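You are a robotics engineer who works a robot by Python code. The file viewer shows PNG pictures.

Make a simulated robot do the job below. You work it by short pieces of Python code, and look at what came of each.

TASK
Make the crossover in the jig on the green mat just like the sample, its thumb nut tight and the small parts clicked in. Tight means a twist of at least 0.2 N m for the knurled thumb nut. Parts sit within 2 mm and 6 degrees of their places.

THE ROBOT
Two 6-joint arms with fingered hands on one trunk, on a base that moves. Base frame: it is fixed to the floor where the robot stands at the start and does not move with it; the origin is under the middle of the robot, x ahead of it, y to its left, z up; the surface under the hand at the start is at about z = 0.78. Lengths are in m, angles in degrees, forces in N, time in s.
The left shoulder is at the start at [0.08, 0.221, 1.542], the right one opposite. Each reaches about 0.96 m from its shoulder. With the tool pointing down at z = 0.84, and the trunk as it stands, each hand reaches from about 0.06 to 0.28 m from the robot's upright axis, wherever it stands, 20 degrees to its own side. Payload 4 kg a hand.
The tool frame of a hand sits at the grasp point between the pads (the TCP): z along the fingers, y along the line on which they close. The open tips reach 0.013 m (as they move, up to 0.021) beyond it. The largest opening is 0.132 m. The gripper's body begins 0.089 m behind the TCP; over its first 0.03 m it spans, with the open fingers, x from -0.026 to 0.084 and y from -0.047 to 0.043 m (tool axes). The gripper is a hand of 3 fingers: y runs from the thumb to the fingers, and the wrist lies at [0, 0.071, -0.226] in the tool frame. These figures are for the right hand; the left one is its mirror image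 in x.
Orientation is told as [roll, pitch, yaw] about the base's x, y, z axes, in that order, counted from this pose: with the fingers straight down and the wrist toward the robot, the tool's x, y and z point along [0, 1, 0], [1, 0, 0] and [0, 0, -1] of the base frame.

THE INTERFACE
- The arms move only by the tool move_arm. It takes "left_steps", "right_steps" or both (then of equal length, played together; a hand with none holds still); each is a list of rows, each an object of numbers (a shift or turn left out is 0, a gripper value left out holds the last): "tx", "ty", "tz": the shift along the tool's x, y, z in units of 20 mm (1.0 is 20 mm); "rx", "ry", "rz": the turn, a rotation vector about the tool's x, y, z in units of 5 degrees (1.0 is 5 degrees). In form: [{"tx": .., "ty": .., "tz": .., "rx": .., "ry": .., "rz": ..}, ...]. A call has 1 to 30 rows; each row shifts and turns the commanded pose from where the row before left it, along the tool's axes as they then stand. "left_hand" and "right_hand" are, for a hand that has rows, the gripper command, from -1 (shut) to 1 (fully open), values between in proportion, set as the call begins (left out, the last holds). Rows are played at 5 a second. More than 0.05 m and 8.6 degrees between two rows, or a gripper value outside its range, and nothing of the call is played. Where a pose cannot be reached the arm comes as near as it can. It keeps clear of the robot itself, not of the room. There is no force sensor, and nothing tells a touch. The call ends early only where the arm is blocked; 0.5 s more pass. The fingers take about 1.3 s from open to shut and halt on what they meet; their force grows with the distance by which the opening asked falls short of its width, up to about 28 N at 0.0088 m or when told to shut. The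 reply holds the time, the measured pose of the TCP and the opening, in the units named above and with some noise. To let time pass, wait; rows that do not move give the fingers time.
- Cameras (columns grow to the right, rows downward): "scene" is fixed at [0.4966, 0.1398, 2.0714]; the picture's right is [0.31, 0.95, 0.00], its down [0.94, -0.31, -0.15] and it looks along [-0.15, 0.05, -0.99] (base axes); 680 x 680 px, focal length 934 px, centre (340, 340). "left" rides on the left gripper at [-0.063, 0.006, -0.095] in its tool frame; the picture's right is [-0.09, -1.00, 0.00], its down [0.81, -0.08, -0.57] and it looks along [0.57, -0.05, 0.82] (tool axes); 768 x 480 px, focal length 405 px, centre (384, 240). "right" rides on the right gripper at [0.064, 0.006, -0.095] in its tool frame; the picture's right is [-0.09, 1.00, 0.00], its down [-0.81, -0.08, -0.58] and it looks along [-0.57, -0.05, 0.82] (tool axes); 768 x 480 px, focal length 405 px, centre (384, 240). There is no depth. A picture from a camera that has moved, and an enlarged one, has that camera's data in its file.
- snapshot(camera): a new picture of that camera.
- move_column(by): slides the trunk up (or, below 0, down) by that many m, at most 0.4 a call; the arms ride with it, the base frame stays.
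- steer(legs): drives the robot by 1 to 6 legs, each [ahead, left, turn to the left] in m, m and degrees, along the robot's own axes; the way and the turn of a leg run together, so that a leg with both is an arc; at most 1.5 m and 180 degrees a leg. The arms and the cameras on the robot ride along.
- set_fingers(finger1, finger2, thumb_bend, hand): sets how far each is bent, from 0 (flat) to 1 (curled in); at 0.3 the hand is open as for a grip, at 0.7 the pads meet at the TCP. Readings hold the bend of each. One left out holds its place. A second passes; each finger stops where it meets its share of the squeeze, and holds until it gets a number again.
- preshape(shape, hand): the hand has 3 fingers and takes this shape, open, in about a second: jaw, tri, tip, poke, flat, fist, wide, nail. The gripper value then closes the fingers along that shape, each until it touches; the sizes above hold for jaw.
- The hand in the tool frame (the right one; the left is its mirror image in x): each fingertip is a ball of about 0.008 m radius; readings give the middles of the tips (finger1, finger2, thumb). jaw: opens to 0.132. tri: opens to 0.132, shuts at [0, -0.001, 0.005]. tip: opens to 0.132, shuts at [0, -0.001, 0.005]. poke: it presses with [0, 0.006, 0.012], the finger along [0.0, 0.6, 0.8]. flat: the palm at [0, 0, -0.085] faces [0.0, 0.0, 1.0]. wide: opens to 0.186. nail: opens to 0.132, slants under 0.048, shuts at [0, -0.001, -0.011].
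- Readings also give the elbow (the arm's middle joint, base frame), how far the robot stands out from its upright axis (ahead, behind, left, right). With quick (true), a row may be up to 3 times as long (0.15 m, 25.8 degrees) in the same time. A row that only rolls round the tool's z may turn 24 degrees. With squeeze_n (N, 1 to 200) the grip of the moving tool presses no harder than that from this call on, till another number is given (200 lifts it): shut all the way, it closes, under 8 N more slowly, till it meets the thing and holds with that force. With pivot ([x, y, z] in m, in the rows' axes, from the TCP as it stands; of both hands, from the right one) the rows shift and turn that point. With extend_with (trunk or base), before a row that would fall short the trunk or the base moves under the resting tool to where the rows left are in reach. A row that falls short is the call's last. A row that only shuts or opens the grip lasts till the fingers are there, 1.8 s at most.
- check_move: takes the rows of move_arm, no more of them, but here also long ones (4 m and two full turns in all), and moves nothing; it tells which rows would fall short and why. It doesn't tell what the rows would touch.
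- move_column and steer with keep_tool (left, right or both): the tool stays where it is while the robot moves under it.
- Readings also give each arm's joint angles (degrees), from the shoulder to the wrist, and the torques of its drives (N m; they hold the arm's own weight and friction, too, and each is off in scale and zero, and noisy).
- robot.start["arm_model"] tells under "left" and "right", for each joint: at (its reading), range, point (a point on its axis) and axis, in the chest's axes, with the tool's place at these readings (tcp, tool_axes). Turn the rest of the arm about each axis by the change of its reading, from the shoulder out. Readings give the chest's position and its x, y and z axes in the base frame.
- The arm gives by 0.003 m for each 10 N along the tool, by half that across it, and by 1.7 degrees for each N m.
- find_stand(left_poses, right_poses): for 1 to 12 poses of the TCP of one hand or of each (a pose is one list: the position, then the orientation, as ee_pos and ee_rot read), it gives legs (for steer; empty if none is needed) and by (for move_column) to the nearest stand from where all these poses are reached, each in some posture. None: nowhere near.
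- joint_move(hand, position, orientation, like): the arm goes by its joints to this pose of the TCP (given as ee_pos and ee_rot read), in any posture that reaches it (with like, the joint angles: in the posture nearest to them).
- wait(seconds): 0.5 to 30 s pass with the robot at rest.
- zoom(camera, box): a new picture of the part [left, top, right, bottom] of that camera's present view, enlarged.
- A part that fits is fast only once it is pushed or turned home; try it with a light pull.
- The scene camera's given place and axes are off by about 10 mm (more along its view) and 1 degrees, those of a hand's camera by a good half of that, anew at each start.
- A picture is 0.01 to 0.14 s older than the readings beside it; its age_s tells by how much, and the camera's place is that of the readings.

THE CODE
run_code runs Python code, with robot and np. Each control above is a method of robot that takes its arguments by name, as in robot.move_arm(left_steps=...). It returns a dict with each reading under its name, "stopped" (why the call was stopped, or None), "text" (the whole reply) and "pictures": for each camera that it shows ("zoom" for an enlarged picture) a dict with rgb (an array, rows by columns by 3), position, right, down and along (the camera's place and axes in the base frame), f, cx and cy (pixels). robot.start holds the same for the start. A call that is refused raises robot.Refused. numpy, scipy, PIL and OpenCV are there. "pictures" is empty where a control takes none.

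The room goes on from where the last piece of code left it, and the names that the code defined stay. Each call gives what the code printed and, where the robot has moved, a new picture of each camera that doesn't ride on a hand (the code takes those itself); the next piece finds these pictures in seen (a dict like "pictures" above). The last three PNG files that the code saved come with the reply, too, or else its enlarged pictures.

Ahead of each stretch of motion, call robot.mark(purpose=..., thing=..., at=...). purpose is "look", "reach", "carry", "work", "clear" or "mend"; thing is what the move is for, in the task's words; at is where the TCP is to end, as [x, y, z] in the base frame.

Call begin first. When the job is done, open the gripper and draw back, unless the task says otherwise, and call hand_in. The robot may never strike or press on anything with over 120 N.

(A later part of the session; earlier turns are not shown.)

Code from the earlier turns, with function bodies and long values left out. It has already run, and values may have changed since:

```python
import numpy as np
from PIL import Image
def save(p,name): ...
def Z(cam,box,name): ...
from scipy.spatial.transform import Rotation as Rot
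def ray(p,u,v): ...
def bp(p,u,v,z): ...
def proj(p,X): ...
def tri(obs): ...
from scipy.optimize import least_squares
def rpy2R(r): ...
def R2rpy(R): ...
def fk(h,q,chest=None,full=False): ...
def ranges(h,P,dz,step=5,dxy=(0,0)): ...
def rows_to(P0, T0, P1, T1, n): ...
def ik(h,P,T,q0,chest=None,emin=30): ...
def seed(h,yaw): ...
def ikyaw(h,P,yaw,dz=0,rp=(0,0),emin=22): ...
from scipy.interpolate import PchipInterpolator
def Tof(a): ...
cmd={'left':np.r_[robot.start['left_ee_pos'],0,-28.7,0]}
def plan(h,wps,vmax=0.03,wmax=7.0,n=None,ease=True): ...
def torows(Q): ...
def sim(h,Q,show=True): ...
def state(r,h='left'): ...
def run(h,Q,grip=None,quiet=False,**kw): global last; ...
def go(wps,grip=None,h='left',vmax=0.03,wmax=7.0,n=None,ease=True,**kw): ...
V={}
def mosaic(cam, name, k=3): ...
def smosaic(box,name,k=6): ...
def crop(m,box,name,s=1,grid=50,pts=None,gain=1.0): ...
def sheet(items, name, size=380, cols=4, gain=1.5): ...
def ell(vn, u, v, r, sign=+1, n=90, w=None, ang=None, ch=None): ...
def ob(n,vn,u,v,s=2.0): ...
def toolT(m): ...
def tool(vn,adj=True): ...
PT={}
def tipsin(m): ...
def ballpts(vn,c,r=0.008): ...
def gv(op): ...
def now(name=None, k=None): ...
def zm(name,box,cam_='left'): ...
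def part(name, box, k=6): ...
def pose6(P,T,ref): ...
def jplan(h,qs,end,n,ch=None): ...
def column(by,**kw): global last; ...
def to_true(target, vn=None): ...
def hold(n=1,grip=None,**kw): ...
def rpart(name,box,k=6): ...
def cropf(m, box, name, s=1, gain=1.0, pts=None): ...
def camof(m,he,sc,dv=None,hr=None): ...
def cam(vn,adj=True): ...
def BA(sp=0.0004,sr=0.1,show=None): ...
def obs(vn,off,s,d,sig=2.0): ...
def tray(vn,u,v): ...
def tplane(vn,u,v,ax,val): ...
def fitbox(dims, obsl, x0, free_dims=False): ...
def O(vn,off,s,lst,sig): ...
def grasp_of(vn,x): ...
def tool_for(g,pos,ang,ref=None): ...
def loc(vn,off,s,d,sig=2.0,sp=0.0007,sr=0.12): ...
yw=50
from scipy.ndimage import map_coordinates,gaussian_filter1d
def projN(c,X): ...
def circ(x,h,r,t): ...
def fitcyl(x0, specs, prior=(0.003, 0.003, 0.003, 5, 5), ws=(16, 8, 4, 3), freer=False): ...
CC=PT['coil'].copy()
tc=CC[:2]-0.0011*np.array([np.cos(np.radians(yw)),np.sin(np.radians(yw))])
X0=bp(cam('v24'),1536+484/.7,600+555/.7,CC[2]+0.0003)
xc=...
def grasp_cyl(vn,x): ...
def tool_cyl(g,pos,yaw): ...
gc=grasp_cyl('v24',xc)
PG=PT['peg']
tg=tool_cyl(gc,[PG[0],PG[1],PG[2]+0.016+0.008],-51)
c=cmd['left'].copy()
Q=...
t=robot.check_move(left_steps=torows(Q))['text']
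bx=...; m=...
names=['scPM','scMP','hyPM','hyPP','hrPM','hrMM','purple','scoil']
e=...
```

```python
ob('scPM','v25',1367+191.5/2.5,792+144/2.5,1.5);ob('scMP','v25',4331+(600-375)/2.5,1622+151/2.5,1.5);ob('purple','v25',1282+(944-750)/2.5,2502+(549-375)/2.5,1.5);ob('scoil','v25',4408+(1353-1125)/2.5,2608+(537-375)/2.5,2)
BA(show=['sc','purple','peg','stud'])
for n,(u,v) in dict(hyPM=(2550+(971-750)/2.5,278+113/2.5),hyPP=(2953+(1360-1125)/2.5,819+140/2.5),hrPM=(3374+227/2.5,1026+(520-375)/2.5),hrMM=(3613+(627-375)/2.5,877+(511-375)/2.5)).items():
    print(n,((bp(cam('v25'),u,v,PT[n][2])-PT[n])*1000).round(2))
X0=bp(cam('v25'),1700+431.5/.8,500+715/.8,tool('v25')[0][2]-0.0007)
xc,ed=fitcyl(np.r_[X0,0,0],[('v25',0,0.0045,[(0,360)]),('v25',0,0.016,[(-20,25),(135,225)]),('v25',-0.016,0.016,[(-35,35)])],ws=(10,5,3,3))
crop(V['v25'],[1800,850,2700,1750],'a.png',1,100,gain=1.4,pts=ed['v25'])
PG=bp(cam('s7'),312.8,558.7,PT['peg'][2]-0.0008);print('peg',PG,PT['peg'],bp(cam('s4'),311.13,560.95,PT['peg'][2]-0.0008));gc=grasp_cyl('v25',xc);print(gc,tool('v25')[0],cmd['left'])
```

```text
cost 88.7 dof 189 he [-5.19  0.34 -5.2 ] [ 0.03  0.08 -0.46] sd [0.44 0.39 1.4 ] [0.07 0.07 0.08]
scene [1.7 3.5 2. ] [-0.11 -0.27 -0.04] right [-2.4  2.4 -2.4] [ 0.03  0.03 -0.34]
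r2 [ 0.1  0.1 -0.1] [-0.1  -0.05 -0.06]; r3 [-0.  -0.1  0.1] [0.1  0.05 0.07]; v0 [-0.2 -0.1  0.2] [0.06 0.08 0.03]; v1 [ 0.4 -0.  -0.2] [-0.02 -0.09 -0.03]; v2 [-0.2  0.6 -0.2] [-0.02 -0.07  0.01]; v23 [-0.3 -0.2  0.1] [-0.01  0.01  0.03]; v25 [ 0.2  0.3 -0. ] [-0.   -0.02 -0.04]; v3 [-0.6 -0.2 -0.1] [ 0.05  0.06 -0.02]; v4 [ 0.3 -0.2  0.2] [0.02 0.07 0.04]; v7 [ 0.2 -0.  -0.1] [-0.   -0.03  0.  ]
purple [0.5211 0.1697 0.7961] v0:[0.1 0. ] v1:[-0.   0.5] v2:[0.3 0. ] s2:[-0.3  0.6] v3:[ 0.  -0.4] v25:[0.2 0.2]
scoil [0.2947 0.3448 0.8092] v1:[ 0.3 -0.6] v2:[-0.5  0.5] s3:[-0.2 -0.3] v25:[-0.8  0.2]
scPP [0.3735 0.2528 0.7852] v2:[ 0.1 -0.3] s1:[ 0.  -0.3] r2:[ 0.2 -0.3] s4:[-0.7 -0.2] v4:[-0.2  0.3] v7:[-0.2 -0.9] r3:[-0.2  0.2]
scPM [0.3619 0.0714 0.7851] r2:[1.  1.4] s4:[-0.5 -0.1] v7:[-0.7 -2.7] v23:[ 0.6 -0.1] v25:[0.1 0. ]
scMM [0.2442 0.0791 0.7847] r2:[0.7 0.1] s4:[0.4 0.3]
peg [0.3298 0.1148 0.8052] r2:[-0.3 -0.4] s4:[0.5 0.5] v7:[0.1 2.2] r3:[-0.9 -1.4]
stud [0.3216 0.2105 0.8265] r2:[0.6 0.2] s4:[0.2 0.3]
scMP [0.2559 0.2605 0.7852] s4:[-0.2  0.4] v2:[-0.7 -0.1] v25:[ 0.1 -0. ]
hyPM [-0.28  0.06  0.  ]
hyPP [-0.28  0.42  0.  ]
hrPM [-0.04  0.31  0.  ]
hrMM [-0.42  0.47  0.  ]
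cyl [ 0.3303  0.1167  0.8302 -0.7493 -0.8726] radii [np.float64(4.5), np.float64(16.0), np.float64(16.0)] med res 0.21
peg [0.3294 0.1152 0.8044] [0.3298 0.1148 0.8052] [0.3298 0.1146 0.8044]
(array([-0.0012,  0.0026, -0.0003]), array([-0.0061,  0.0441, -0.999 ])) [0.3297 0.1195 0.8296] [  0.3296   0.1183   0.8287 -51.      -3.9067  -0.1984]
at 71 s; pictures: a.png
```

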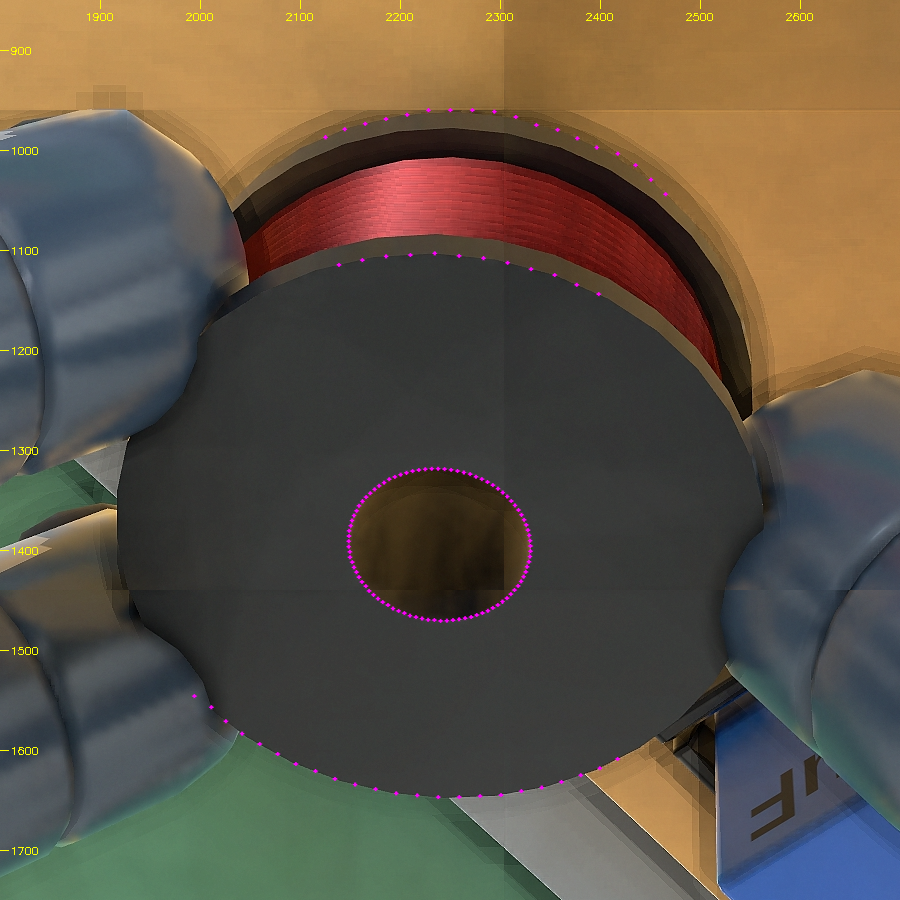

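```python
PG=np.array([0.3295,0.1152,0.8052])
c=to_true(tool_cyl(gc,[PG[0],PG[1],0.808],-51),'v25');print(c);zs=c[2]
Q=[cmd['left'].copy()]+[np.r_[c[:2],zs+dz,c[3:]] for dz in [0.018,0.015,0.012,0.009,0.006]]
r=run('left',Q);P,T=now()
if P[2]-cmd['left'][2]<0.003:
    robot.mark(purpose='work',thing='small red coil',at=[c[0],c[1],zs])
    r=run('left',[cmd['left'].copy()]+[np.r_[c[:2],zs+dz,c[3:]] for dz in [0.002,-0.002,-0.0055]])
m=part('v26',[256,120,512,360]);crop(m,[1700,700,2900,1900],'a.png',0.8,100,gain=1.6)
m=rpart('r16',[bx[0],bx[1],bx[0]+128,bx[1]+160]);crop(m,[bx[0]*6,bx[1]*6,bx[0]*6+768,bx[1]*6+760],'c.png',1.4,100,gain=1.4)
```

```text
[  0.3288   0.1168   0.8066 -51.0537  -2.775   -0.404 ]
t 72.1 stop None pos [0.3291 0.1153 0.8155] rot [-0.7, -2.7, -50.8] err mm [ 0.3 -1.5  2.9] deg [-0.13  0.28  0.24]
  open 0.0244 tips [[-0.0119, 0.021, 0.0044], [0.0121, 0.018, 0.0046], [0.0002, -0.0192, 0.0043]] bend [0.62, 0.63, 0.63]
  q [-27.5, -3.6, 0.0, 73.9, -13.9, -104.8, -23.1] tau [0.24, 6.18, -0.3, 4.85, -0.24, -0.66, -0.19] chest [0.0023, -0.0008, 1.5706] R [0.4174, -0.1329, 0.9905]
true [0.3293 0.1174 0.8138] err mm [0.51 0.62 1.25] deg [-0.28  0.22  0.21]
t 73.2 stop None pos [0.3288 0.115  0.8065] rot [-0.6, -2.6, -50.8] err mm [ 0.  -1.8  5.4] deg [0.01 0.26 0.24]
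  open 0.0252 tips [[-0.0119, 0.021, 0.0044], [0.0121, 0.018, 0.0046], [-0.0003, -0.019, 0.003]] bend [0.62, 0.63, 0.63]
  q [-27.4, -2.8, 0.0, 71.4, -13.9, -103.3, -22.7] tau [0.35, 4.33, -0.23, 1.58, 0.18, 0.69, -0.22] chest [0.0014, -0.0003, 1.5716] R [0.4166, -0.1316, 0.992]
v26 true [0.3284 0.118  0.8071] err mm [-0.37  1.2   6.02] deg [-0.09  0.29  0.3 ]
at 73 s; pictures: scene, a.png, c.png
```

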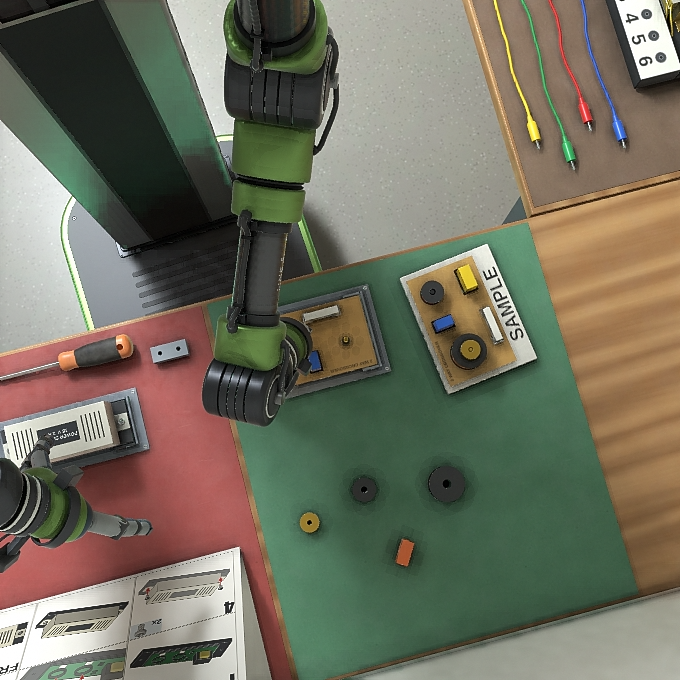

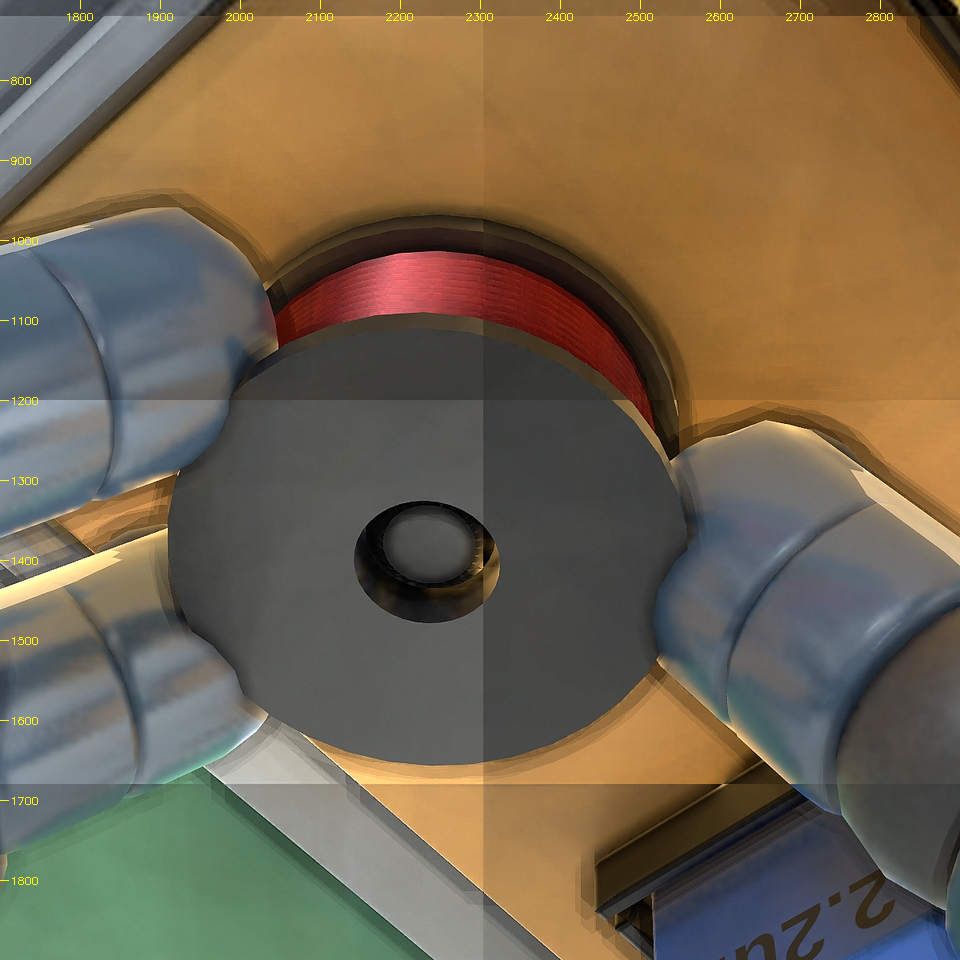

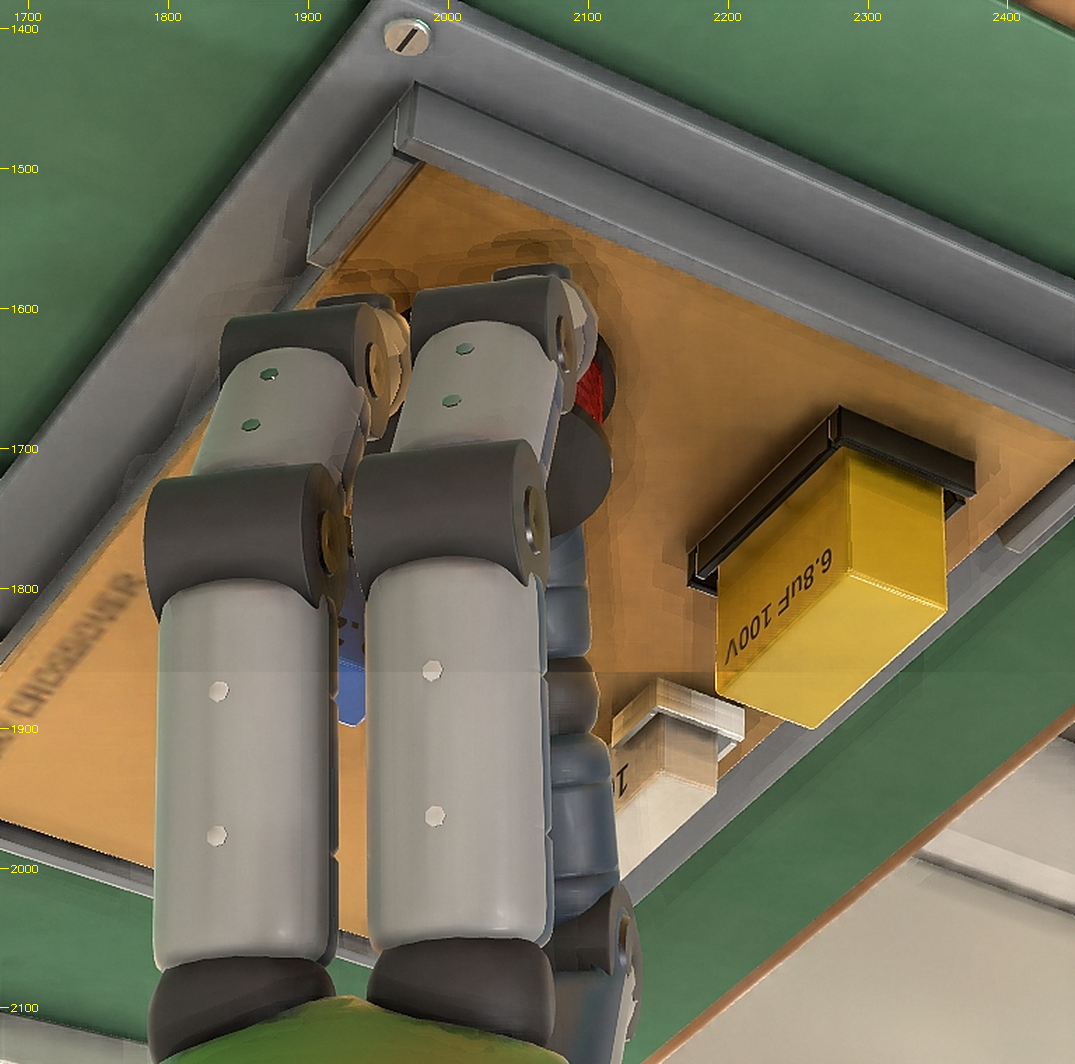

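```python
c=cmd['left'].copy();c[2]=0.8088
r=run('left',[cmd['left'].copy(),np.r_[c[:2],0.806,c[3:]],c,c])
m=part('v27',[256,120,512,360]);crop(m,[1700,700,2900,1900],'a.png',0.8,100,gain=1.6)
m=rpart('r17',[bx[0],bx[1],bx[0]+128,bx[1]+160]);crop(m,[bx[0]*6,bx[1]*6,bx[0]*6+768,bx[1]*6+760],'c.png',1.4,100,gain=1.4)
```

```text
t 74.1 stop None pos [0.3283 0.1168 0.8097] rot [-0.7, -2.9, -51.0] err mm [-0.5 -0.   0.9] deg [-0.28  0.15  0.04]
  open 0.0251 tips [[-0.0119, 0.021, 0.0044], [0.0121, 0.018, 0.0046], [-0.0003, -0.019, 0.003]] bend [0.62, 0.63, 0.63]
  q [-27.3, -3.3, 0.0, 72.6, -13.9, -103.8, -23.0] tau [0.77, 6.31, -0.14, 5.0, -0.46, -1.0, -0.26] chest [0.0022, -0.0001, 1.5718] R [0.4171, -0.1315, 0.9921]
v27 true [0.3282 0.1172 0.8094] err mm [-0.57  0.34  0.63] deg [-0.27  0.19  0.1 ]
at 74 s; pictures: scene, a.png, c.png
```

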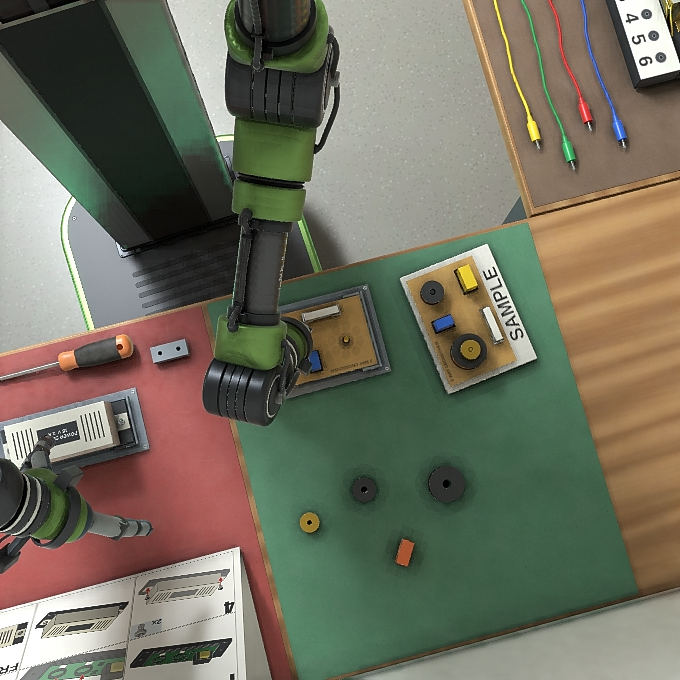

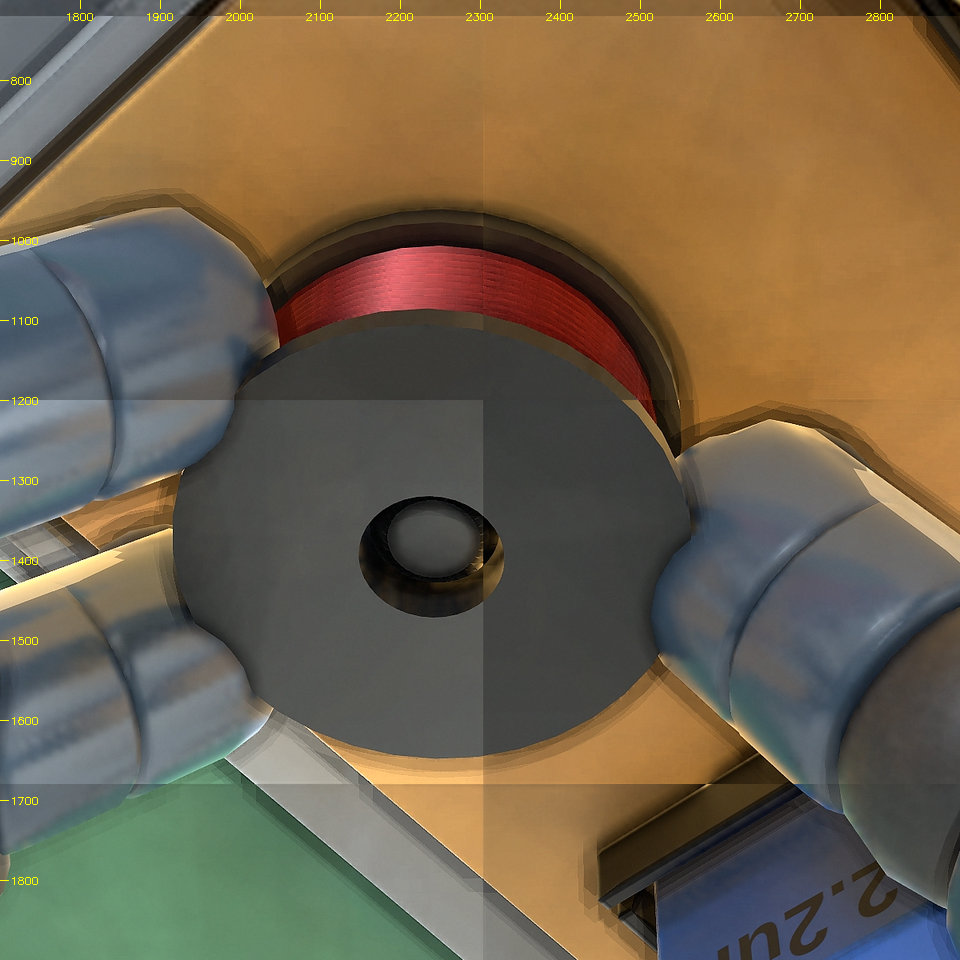

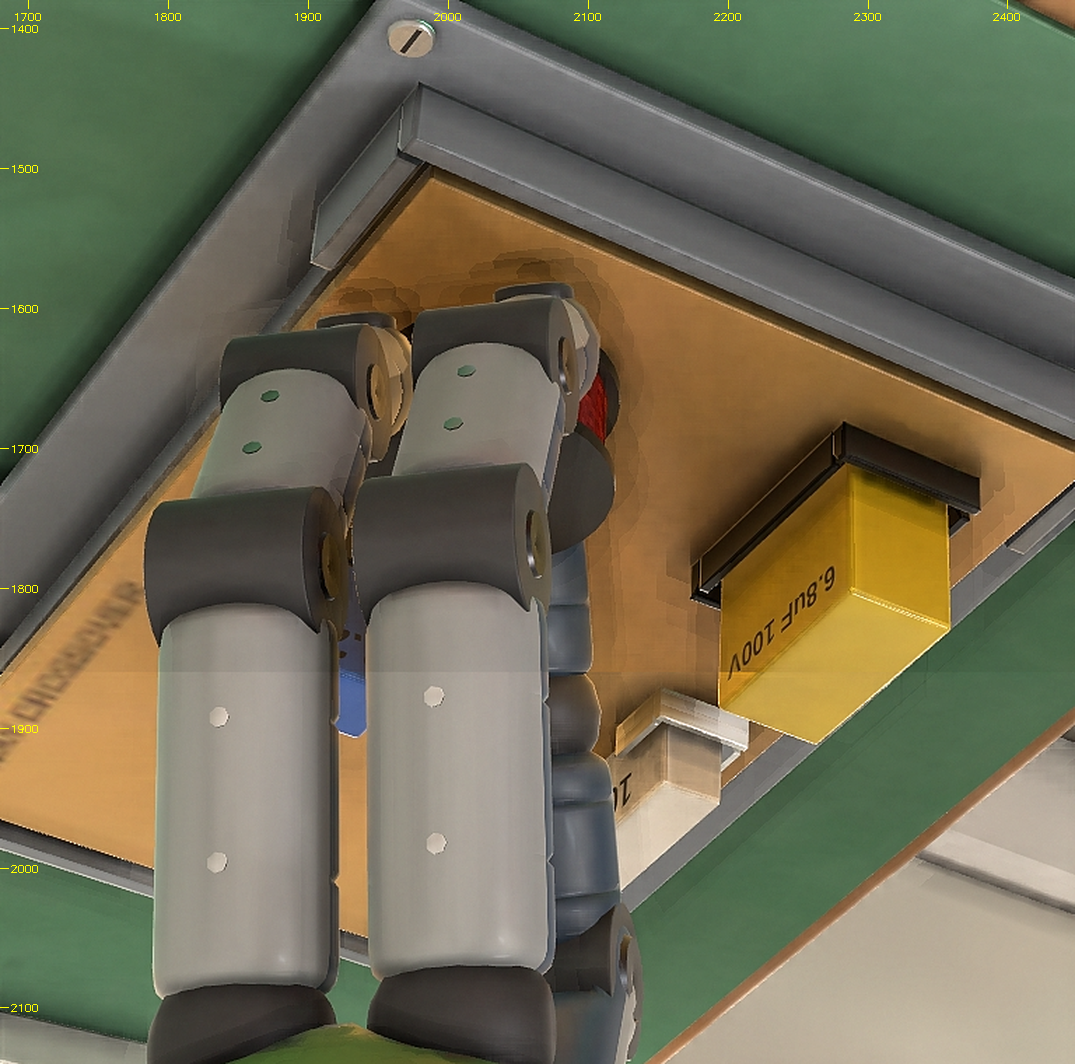

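```python
c=cmd['left'].copy();c[2]=0.8052
r=go([c],n=2,ease=False,quiet=True)
robot.mark(purpose='clear',thing='small red coil',at=[0.329,0.117,0.85])
r=hold(1,gv(0.037))
LC=PT['large'].copy();print(LC);yw=138
tc=LC[:2]-0.0015*np.array([np.cos(np.radians(yw)),np.sin(np.radians(yw))])
c=cmd['left'].copy()
Q=plan('left',[[c[0],c[1],0.83,c[3],-3,0],[0.35,0.125,0.853,-35,-6,0],[0.44,0.19,0.855,40,-5,0],[0.535,0.268,0.85,125,-2,0],[tc[0],tc[1],0.832,yw,-1.5,0]],vmax=0.024,wmax=7.8)
o=sim('left',Q);t=robot.check_move(left_steps=torows(Q))['text'];print(t);print(ikyaw('left',[tc[0],tc[1],0.801],yw,0.028,(-1.5,0)))
if 'every row' in t and len(Q)<=31:
    k=3;run('left',Q[:k+1],quiet=True)
    robot.mark(purpose='reach',thing='large coil',at=[tc[0],tc[1],0.801])
    r=run('left',Q[k:],grip=gv(0.063))
    m=part('v28',[256,60,512,380]);crop(m,[1536,400,3072,2160],'a.png',0.7,100,gain=1.5,pts=[proj(cam('v28'),LC)])
    s5=smosaic([230,275,456,501],'s8');crop(s5,[30,50,1000,800],'b.png',1.2,100,gain=1.2,pts=[proj(cam('s8'),PT[k]) for k in PT if k[0]=='h' or k in('peg','stud')])
```

```text
t 76.1 stop None pos [0.3294 0.1158 0.8063] rot [-0.7, -2.7, -50.9] err mm [ 0.6 -1.   1.1] deg [-0.13  0.28  0.14]
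  open 0.0366 tips [[-0.012, 0.0258, 0.0047], [0.0128, 0.025, 0.004], [0.0004, -0.0246, 0.0033]] bend [0.59, 0.6, 0.59]
  q [-27.4, -3.0, 0.0, 71.8, -13.9, -103.4, -22.8] tau [0.76, 5.78, -0.32, 3.74, -0.35, -0.74, -0.19] chest [0.0023, -0.0003, 1.5719] R [0.4166, -0.1336, 0.9911]
[0.5486 0.2777 0.802 ]
n 27 qmin [ -27.   -5.   54.  -14. -112.  -23.    0.] qmax [ 13.4  14.4  82.   40.4 -52.1 103.8   0. ] maxstep 6.6
every row is in reach
left fingertips at the last pose, as now bent (base frame): [[0.538, 0.303, 0.828], [0.523, 0.284, 0.828], [0.568, 0.26, 0.829]]
(array([ 13.3,  17.9,   0. ,  43. ,  44.9, -46.5,  97.1]), np.float64(0.0))
Traceback (most recent call last):
  File "code62", line 14, in <module>
    r=run('left',Q[k:],grip=gv(0.063))
  File "code12", line 42, in run
    r=robot.move_arm(**args,**kw);cmd[h]=np.array(Q[-1]);last=r;LOG.append((cmd[h].copy(),{k:v for k,v in r.items() if k!='pictures'}))
Refused: row 1 steps farther than a row can; nothing moved
at 77 s; pictures: scene
```

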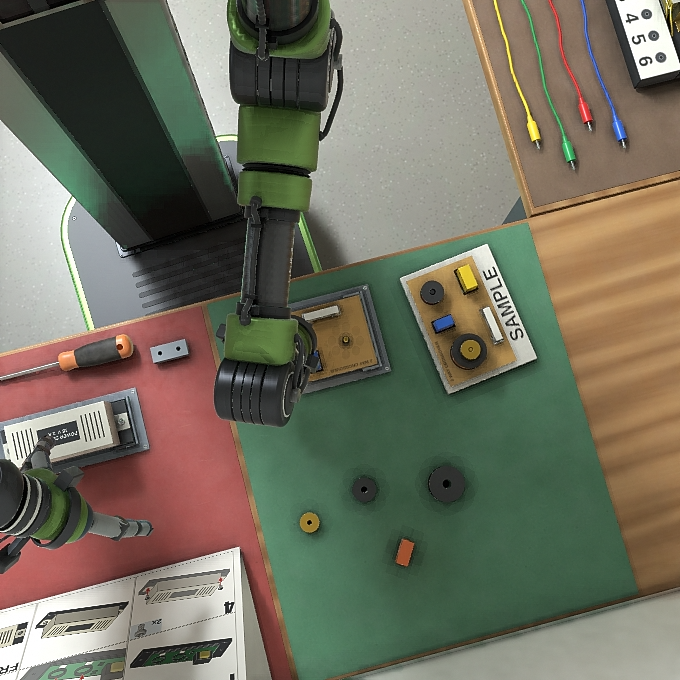

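```python
def plan(h,wps,vmax=0.03,wmax=7.0,n=None,ease=True):
    W=np.array([cmd[h]]+[np.array(w,float) for w in wps])
    seg=[max(np.linalg.norm(b[:3]-a[:3])/vmax,np.linalg.norm(b[3:]-a[3:])/wmax,1e-3) for a,b in zip(W[:-1],W[1:])]
    s=np.r_[0,np.cumsum(seg)];D=PchipInterpolator(s,W,axis=0)(np.linspace(0,s[-1],400));d=np.diff(D,axis=0)
    c=np.r_[0,np.cumsum(np.maximum(np.linalg.norm(d[:,:3],axis=1)/vmax,np.linalg.norm(d[:,3:],axis=1)/wmax)+1e-9)]
    if n is None: n=int(np.ceil(c[-1]+(1.0 if ease and c[-1]>2 else 0)))
    n=max(n,1);w=np.ones(n)
    if ease and n>=4: w[0]=w[-1]=0.5
    u=np.cumsum(w)/w.sum()*c[-1]
    return [W[0]]+[np.array([np.interp(x,c,D[:,k]) for k in range(6)]) for x in u]
print(cmd['left'])
Q=plan('left',[[0.37,0.14,0.856,-20,-7,0],[0.44,0.19,0.855,40,-5,0],[0.535,0.268,0.85,125,-2,0],[tc[0],tc[1],0.832,yw,-1.5,0]],vmax=0.024,wmax=8.0)
o=sim('left',Q);t=robot.check_move(left_steps=torows(Q))['text'];print(t)
if 'every row' in t and len(Q)<=31:
    r=run('left',Q,grip=gv(0.063))
    m=part('v28',[256,60,512,380]);crop(m,[1536,400,3072,2160],'a.png',0.7,100,gain=1.5,pts=[proj(cam('v28'),LC)])
    s5=smosaic([230,275,456,501],'s8');crop(s5,[30,50,1000,800],'b.png',1.2,100,gain=1.2,pts=[proj(cam('s8'),PT[k]) for k in PT if k[0]=='h' or k in('peg','stud')])
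```

```text
[  0.3415   0.1215   0.8494 -41.5054  -5.2853   0.    ]
n 24 qmin [ -24.   -5.   54.  -11. -111.  -18.    0.] qmax [ 13.4  14.3  82.   40.4 -52.1 103.9   0. ] maxstep 6.7
every row is in reach
left fingertips at the last pose, as now bent (base frame): [[0.538, 0.303, 0.829], [0.522, 0.285, 0.829], [0.569, 0.258, 0.828]]
t 82.5 stop None pos [0.5502 0.2767 0.8315] rot [0.2, -1.4, 137.9] err mm [ 0.5  0.  -0.5] deg [-0.22  0.06 -0.09]
  open 0.0621 tips [[-0.0118, 0.0397, 0.0048], [0.012, 0.0396, 0.0058], [-0.001, -0.0397, 0.0048]] bend [0.51, 0.51, 0.51]
  q [13.3, 13.6, 0.0, 56.0, 40.2, -52.9, 104.4] tau [0.42, 12.45, -0.28, 5.25, 0.35, 0.15, -0.16] chest [0.0033, 0.0002, 1.5721] R [0.4161, -0.1317, 0.9906]
v28 true [0.5504 0.2785 0.8315] err mm [ 0.66  1.82 -0.52] deg [-0.21  0.03  0.04]
at 83 s; pictures: scene, a.png, b.png
```

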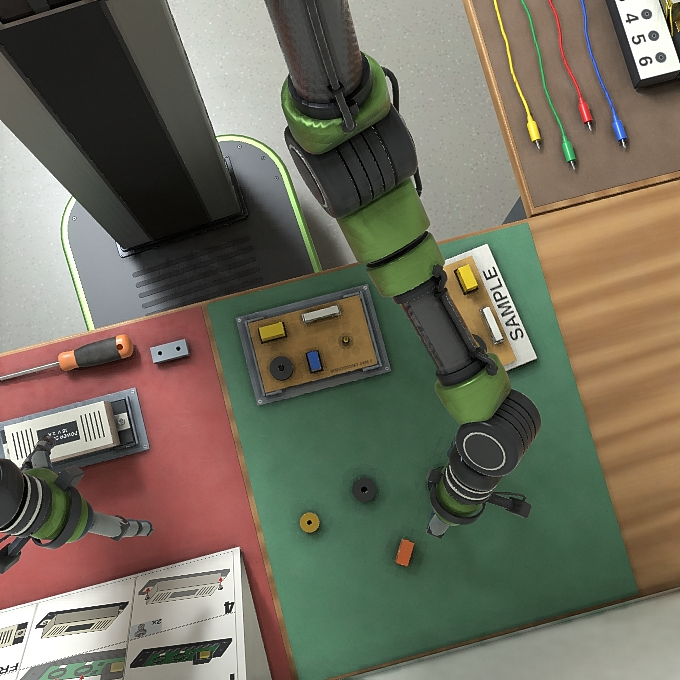

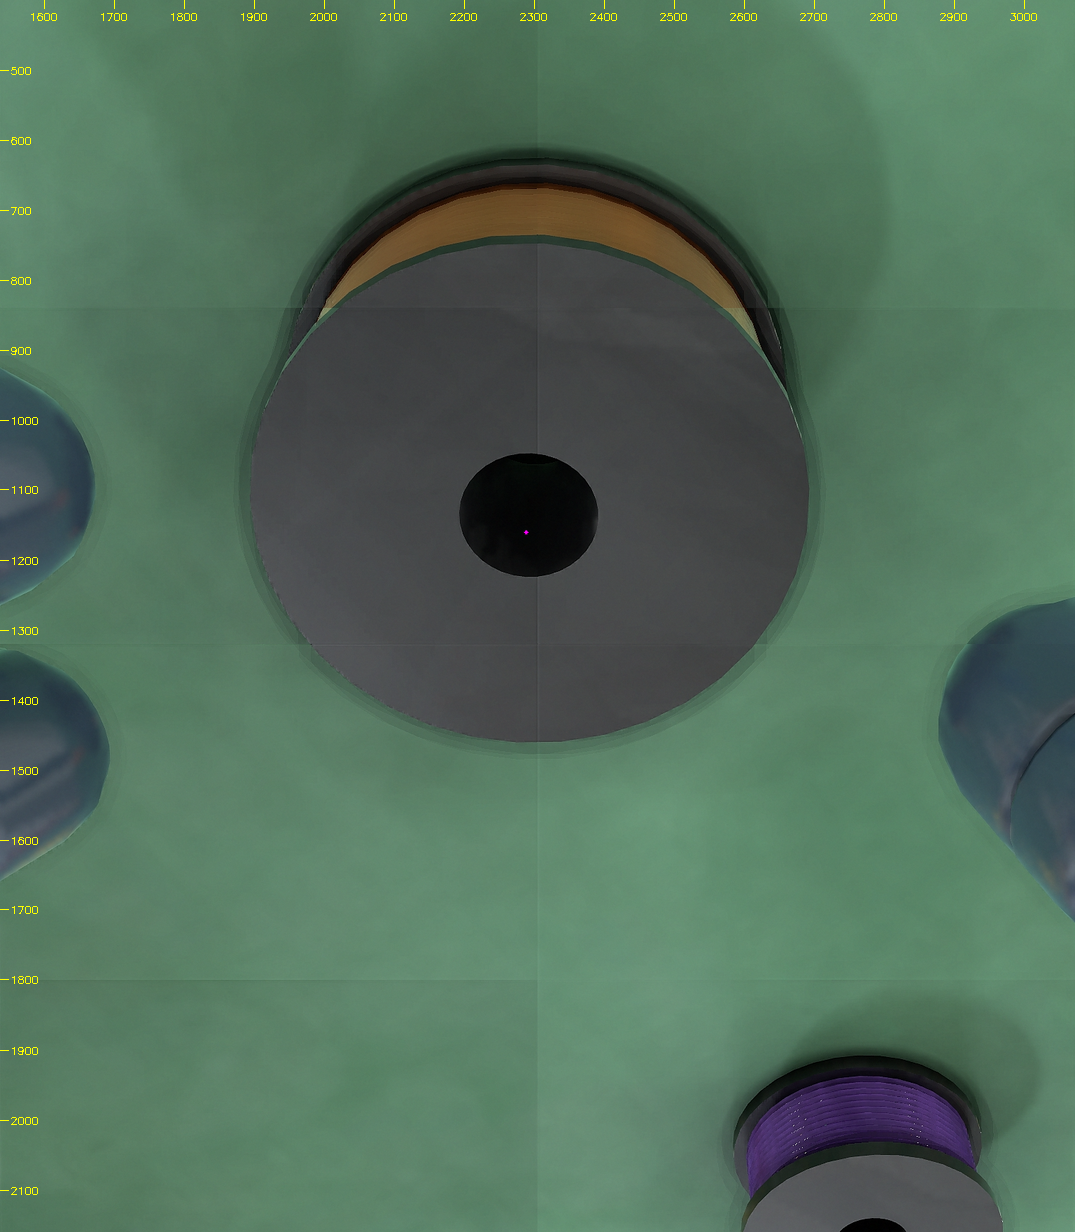

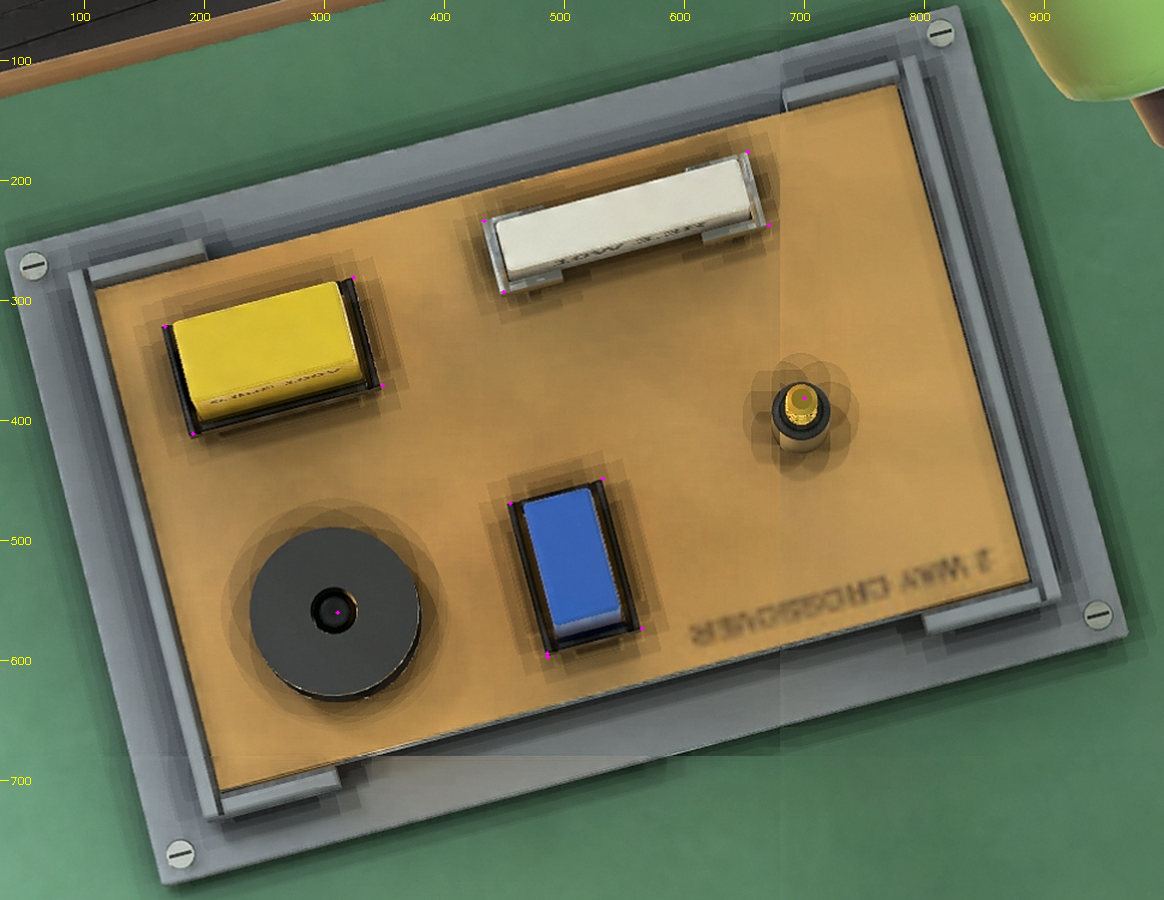

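```python
e=ell('v28',1536+529/.7,400+515/.7,(99,88,0));print(e[:4])
loc('v28',(0,0),1,dict(large=e[0]),1)
x,ed=fitcyl(np.r_[LC,0,0],[('v28',0,0.006,[(0,360)]),('v28',0,0.024,[(70,290)]),('v28',-0.022,0.024,[(-50,50)])],prior=(1e-5,1e-5,1e-5,.01,.01),freer=True)
tg=to_true([tc[0],tc[1],0.8015,yw,-1.5,0],'v28');print(tg)
r=go([tg],vmax=0.01,quiet=True)
r=hold(1,-1,squeeze_n=22)
m=part('v29',[256,120,512,360]);crop(m,[1536,600,3072,2160],'b.png',0.7,100,gain=1.5,pts=[proj(cam('v29'),LC)])
e2=ell('s8',697.5,384.5,8,sign=1,w=3,ch=(1,1,-1));print(e2[:4]);crop(V['s8'],[660,350,740,440],'a.png',8,10,pts=e2[4])
```

```text
(array([2291.5557, 1135.8666]), array([176.3, 198.6]), 0.14, 90)
v28 dv [-0.93 -0.9   0.69] [-0.01  0.01  0.  ] res [-0.   0.2]
cyl [ 0.5485  0.2776  0.802  -0.0005  0.0007] radii [np.float64(5.97), np.float64(23.9), np.float64(23.91)] med res 0.23
[  0.55     0.2758   0.8013 137.9682  -1.6165  -0.194 ]
t 86.3 stop None pos [0.5495 0.2752 0.8016] rot [-0.2, -1.7, 137.8] err mm [-0.5 -0.6  0.3] deg [ 0.06  0.06 -0.17]
  open 0.04 tips [[-0.0126, 0.0286, 0.0053], [0.0117, 0.0278, 0.0051], [-0.0003, -0.0268, 0.0033]] bend [0.58, 0.58, 0.58]
  q [13.0, 17.1, 0.0, 45.0, 44.0, -47.0, 98.1] tau [0.9, 14.06, -0.42, 5.53, 0.26, -0.07, -0.15] chest [0.0034, 0.0002, 1.5721] R [0.416, -0.1317, 0.9905]
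v29 true [0.5486 0.278  0.8015] err mm [-1.42  2.19  0.16] deg [ 0.07 -0.01 -0.09]
(array([699.363 , 385.1434]), array([18.4, 23.6]), 0.24, 59)
at 86 s; pictures: scene, b.png, a.png
```

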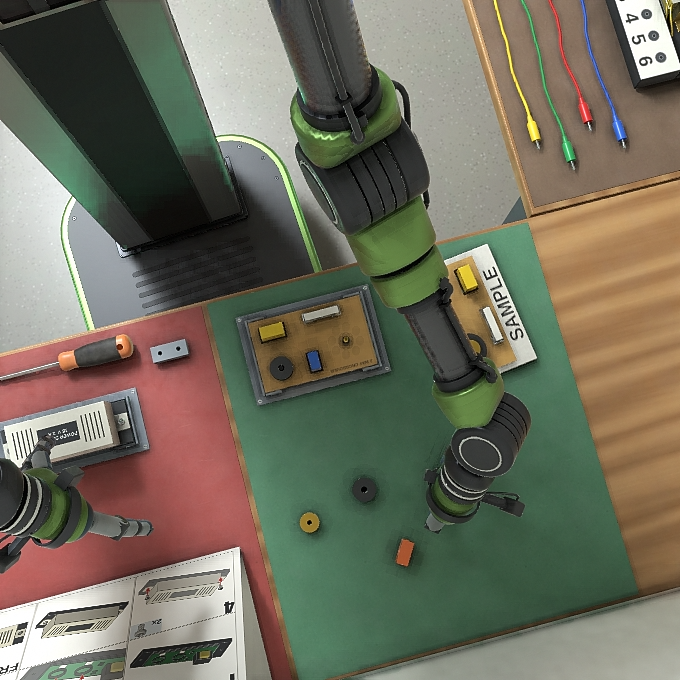

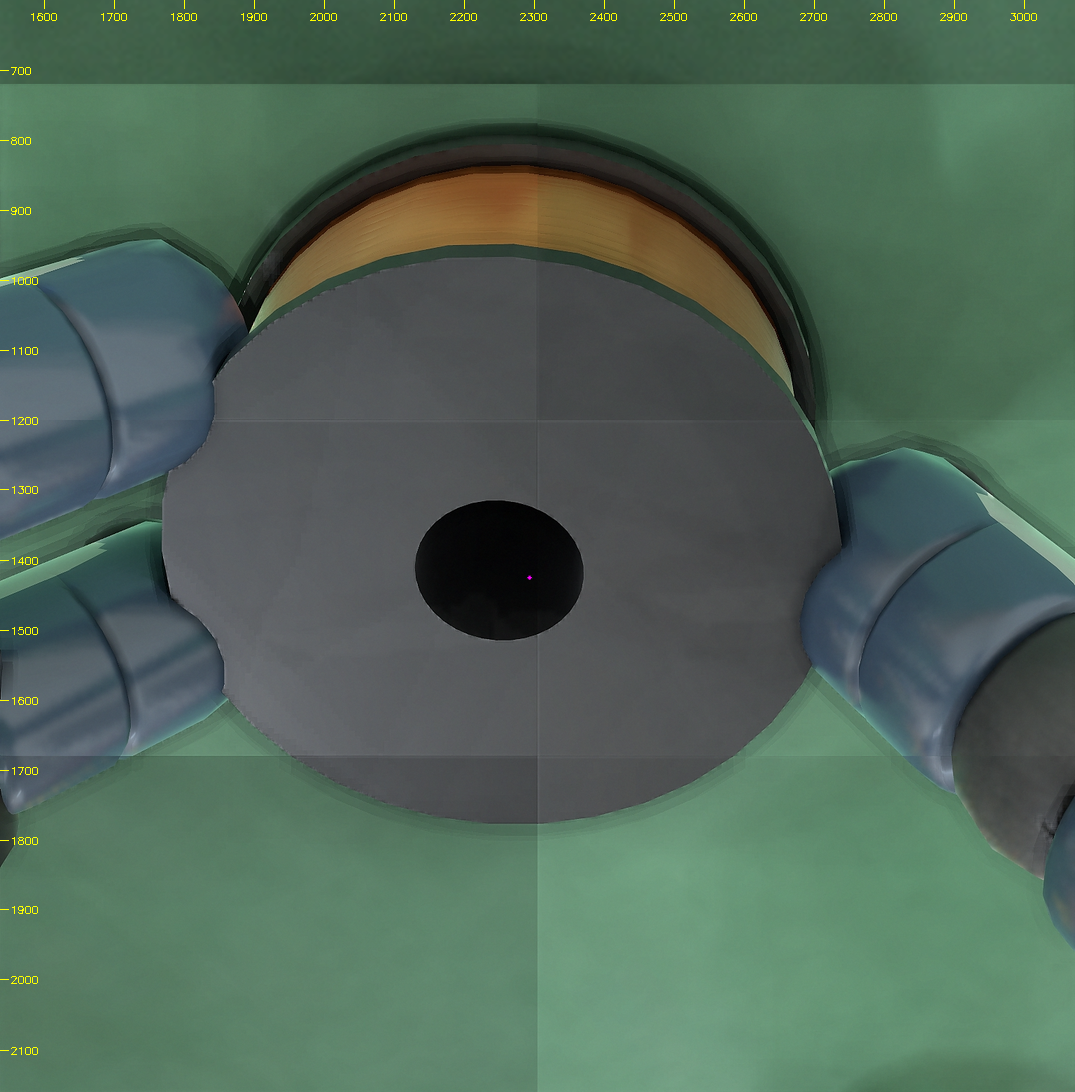

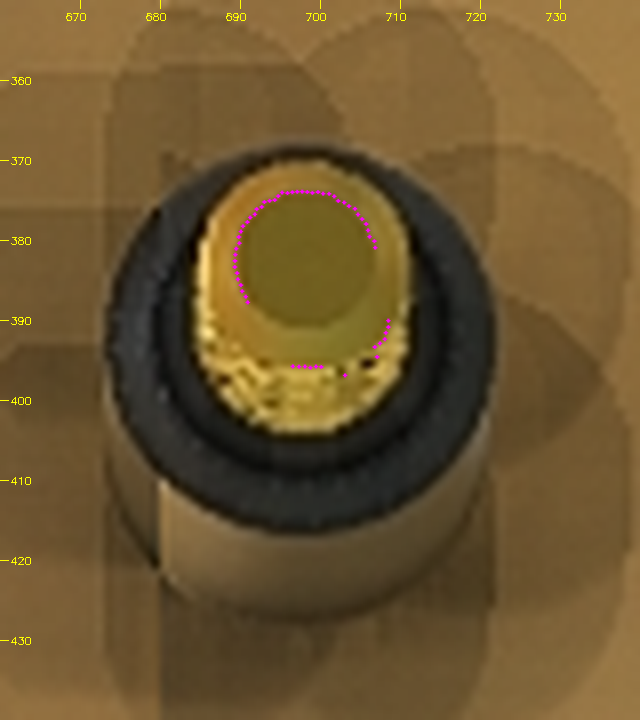

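```python
ob('stud','s4',700.27,383.17,0.7);BA(show=['stud'])
ST=bp(cam('s8'),698.2,382.5,PT['stud'][2]);print('stud',ST)
X0=bp(cam('v29'),1536+499.5/.7,600+570/.7,LC[2]+0.0003)
xl,ed=fitcyl(np.r_[X0,0,0],[('v29',0,0.00597,[(0,360)]),('v29',0,0.0239,[(-30,30),(125,235)]),('v29',-0.022,0.0239,[(-35,35)])],ws=(14,6,3,3))
gl=grasp_cyl('v29',xl);print(gl)
tg=tool_cyl(gl,[ST[0],ST[1],0.8385],138);print(tg)
robot.mark(purpose='carry',thing='large coil',at=[tg[0],tg[1],0.813])
c=cmd['left'].copy()
Q=plan('left',[[c[0]-0.004,c[1]-0.001,0.828,138,-1.6,0],[0.46,0.25,0.862,138,-2,0],[0.35,0.216,0.866,138,tg[4],tg[5]],np.r_[tg[:2],0.857,tg[3:]]],vmax=0.024)
o=sim('left',Q);t=robot.check_move(left_steps=torows(Q))['text'];print(t)
if 'every row' in t:
    r=run('left',Q)
    m=mosaic('left','v30',6);now();Image.fromarray(np.clip(m['rgb']*1.3,0,255).astype(np.uint8)).resize((1536,960),Image.LANCZOS).save('b.png')
    bx=[245,280];m=rpart('r18',[bx[0],bx[1],bx[0]+128,bx[1]+160]);crop(m,[bx[0]*6,bx[1]*6,bx[0]*6+768,bx[1]*6+860],'c.png',1.3,100,gain=1.4);print(np.array(bx)*6)
```

```text
cost 88.4 dof 189 he [-5.19  0.35 -5.21] [ 0.04  0.09 -0.46] sd [0.44 0.39 1.4 ] [0.07 0.07 0.08]
scene [0.1 3.4 2.1] [-0.11 -0.34 -0.05] right [-2.4  2.4 -2.4] [ 0.02  0.04 -0.31]
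r2 [ 0.1  0.1 -0.1] [-0.1  -0.05 -0.06]; r3 [-0.  -0.1  0.1] [0.1  0.05 0.07]; v0 [-0.2 -0.1  0.2] [0.06 0.08 0.03]; v1 [ 0.4 -0.  -0.2] [-0.02 -0.09 -0.03]; v2 [-0.2  0.6 -0.2] [-0.02 -0.07  0.01]; v23 [-0.3 -0.2  0.1] [-0.01  0.01  0.03]; v25 [ 0.2  0.3 -0. ] [-0.   -0.02 -0.04]; v3 [-0.6 -0.2 -0.1] [ 0.05  0.06 -0.02]; v4 [ 0.3 -0.2  0.2] [0.03 0.07 0.04]; v7 [ 0.3 -0.  -0.1] [-0.01 -0.03 -0.  ]
stud [0.3219 0.2103 0.8266] r2:[-0.2 -0.1] s4:[-0.  -0.1]
stud [0.3216 0.2099 0.8266]
cyl [ 0.5472  0.2795  0.8023 -0.7829 -0.674 ] radii [np.float64(5.97), np.float64(23.9), np.float64(23.9)] med res 0.24
(array([-0.0002,  0.002 , -0.0007]), array([-0.0067,  0.0468, -0.9989]))
[  0.3229   0.2084   0.8377 138.      -2.6849  -0.3836]
n 13 qmin [  8. -24.  42.  34. -59.  97.   0.] qmax [ 13.1  18.2  98.4  44.8 -46.1 115.    0. ] maxstep 9.5
every row is in reach
left fingertips at the last pose, as now bent (base frame): [[0.309, 0.236, 0.854], [0.293, 0.218, 0.854], [0.342, 0.19, 0.854]]
t 90.1 stop None pos [0.3229 0.2085 0.8582] rot [-0.5, -2.8, 137.8] err mm [-0.   0.1  1.2] deg [ 0.16  0.01 -0.21]
  open 0.04 tips [[-0.0126, 0.0286, 0.0053], [0.0117, 0.0278, 0.0051], [-0.0003, -0.0268, 0.0033]] bend [0.58, 0.58, 0.58]
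  q [7.7, -24.6, 0.0, 99.2, 34.8, -53.6, 114.1] tau [0.87, 1.38, -0.23, 5.9, 0.42, 0.36, -0.25] chest [0.0016, 0.0002, 1.5714] R [0.4158, -0.1319, 0.9906]
true [0.3216 0.2088 0.8579] err mm [-1.31  0.39  0.91] deg [ 0.04 -0.1  -0.09]
[1470 1680]
at 90 s; pictures: scene, b.png, c.png
```

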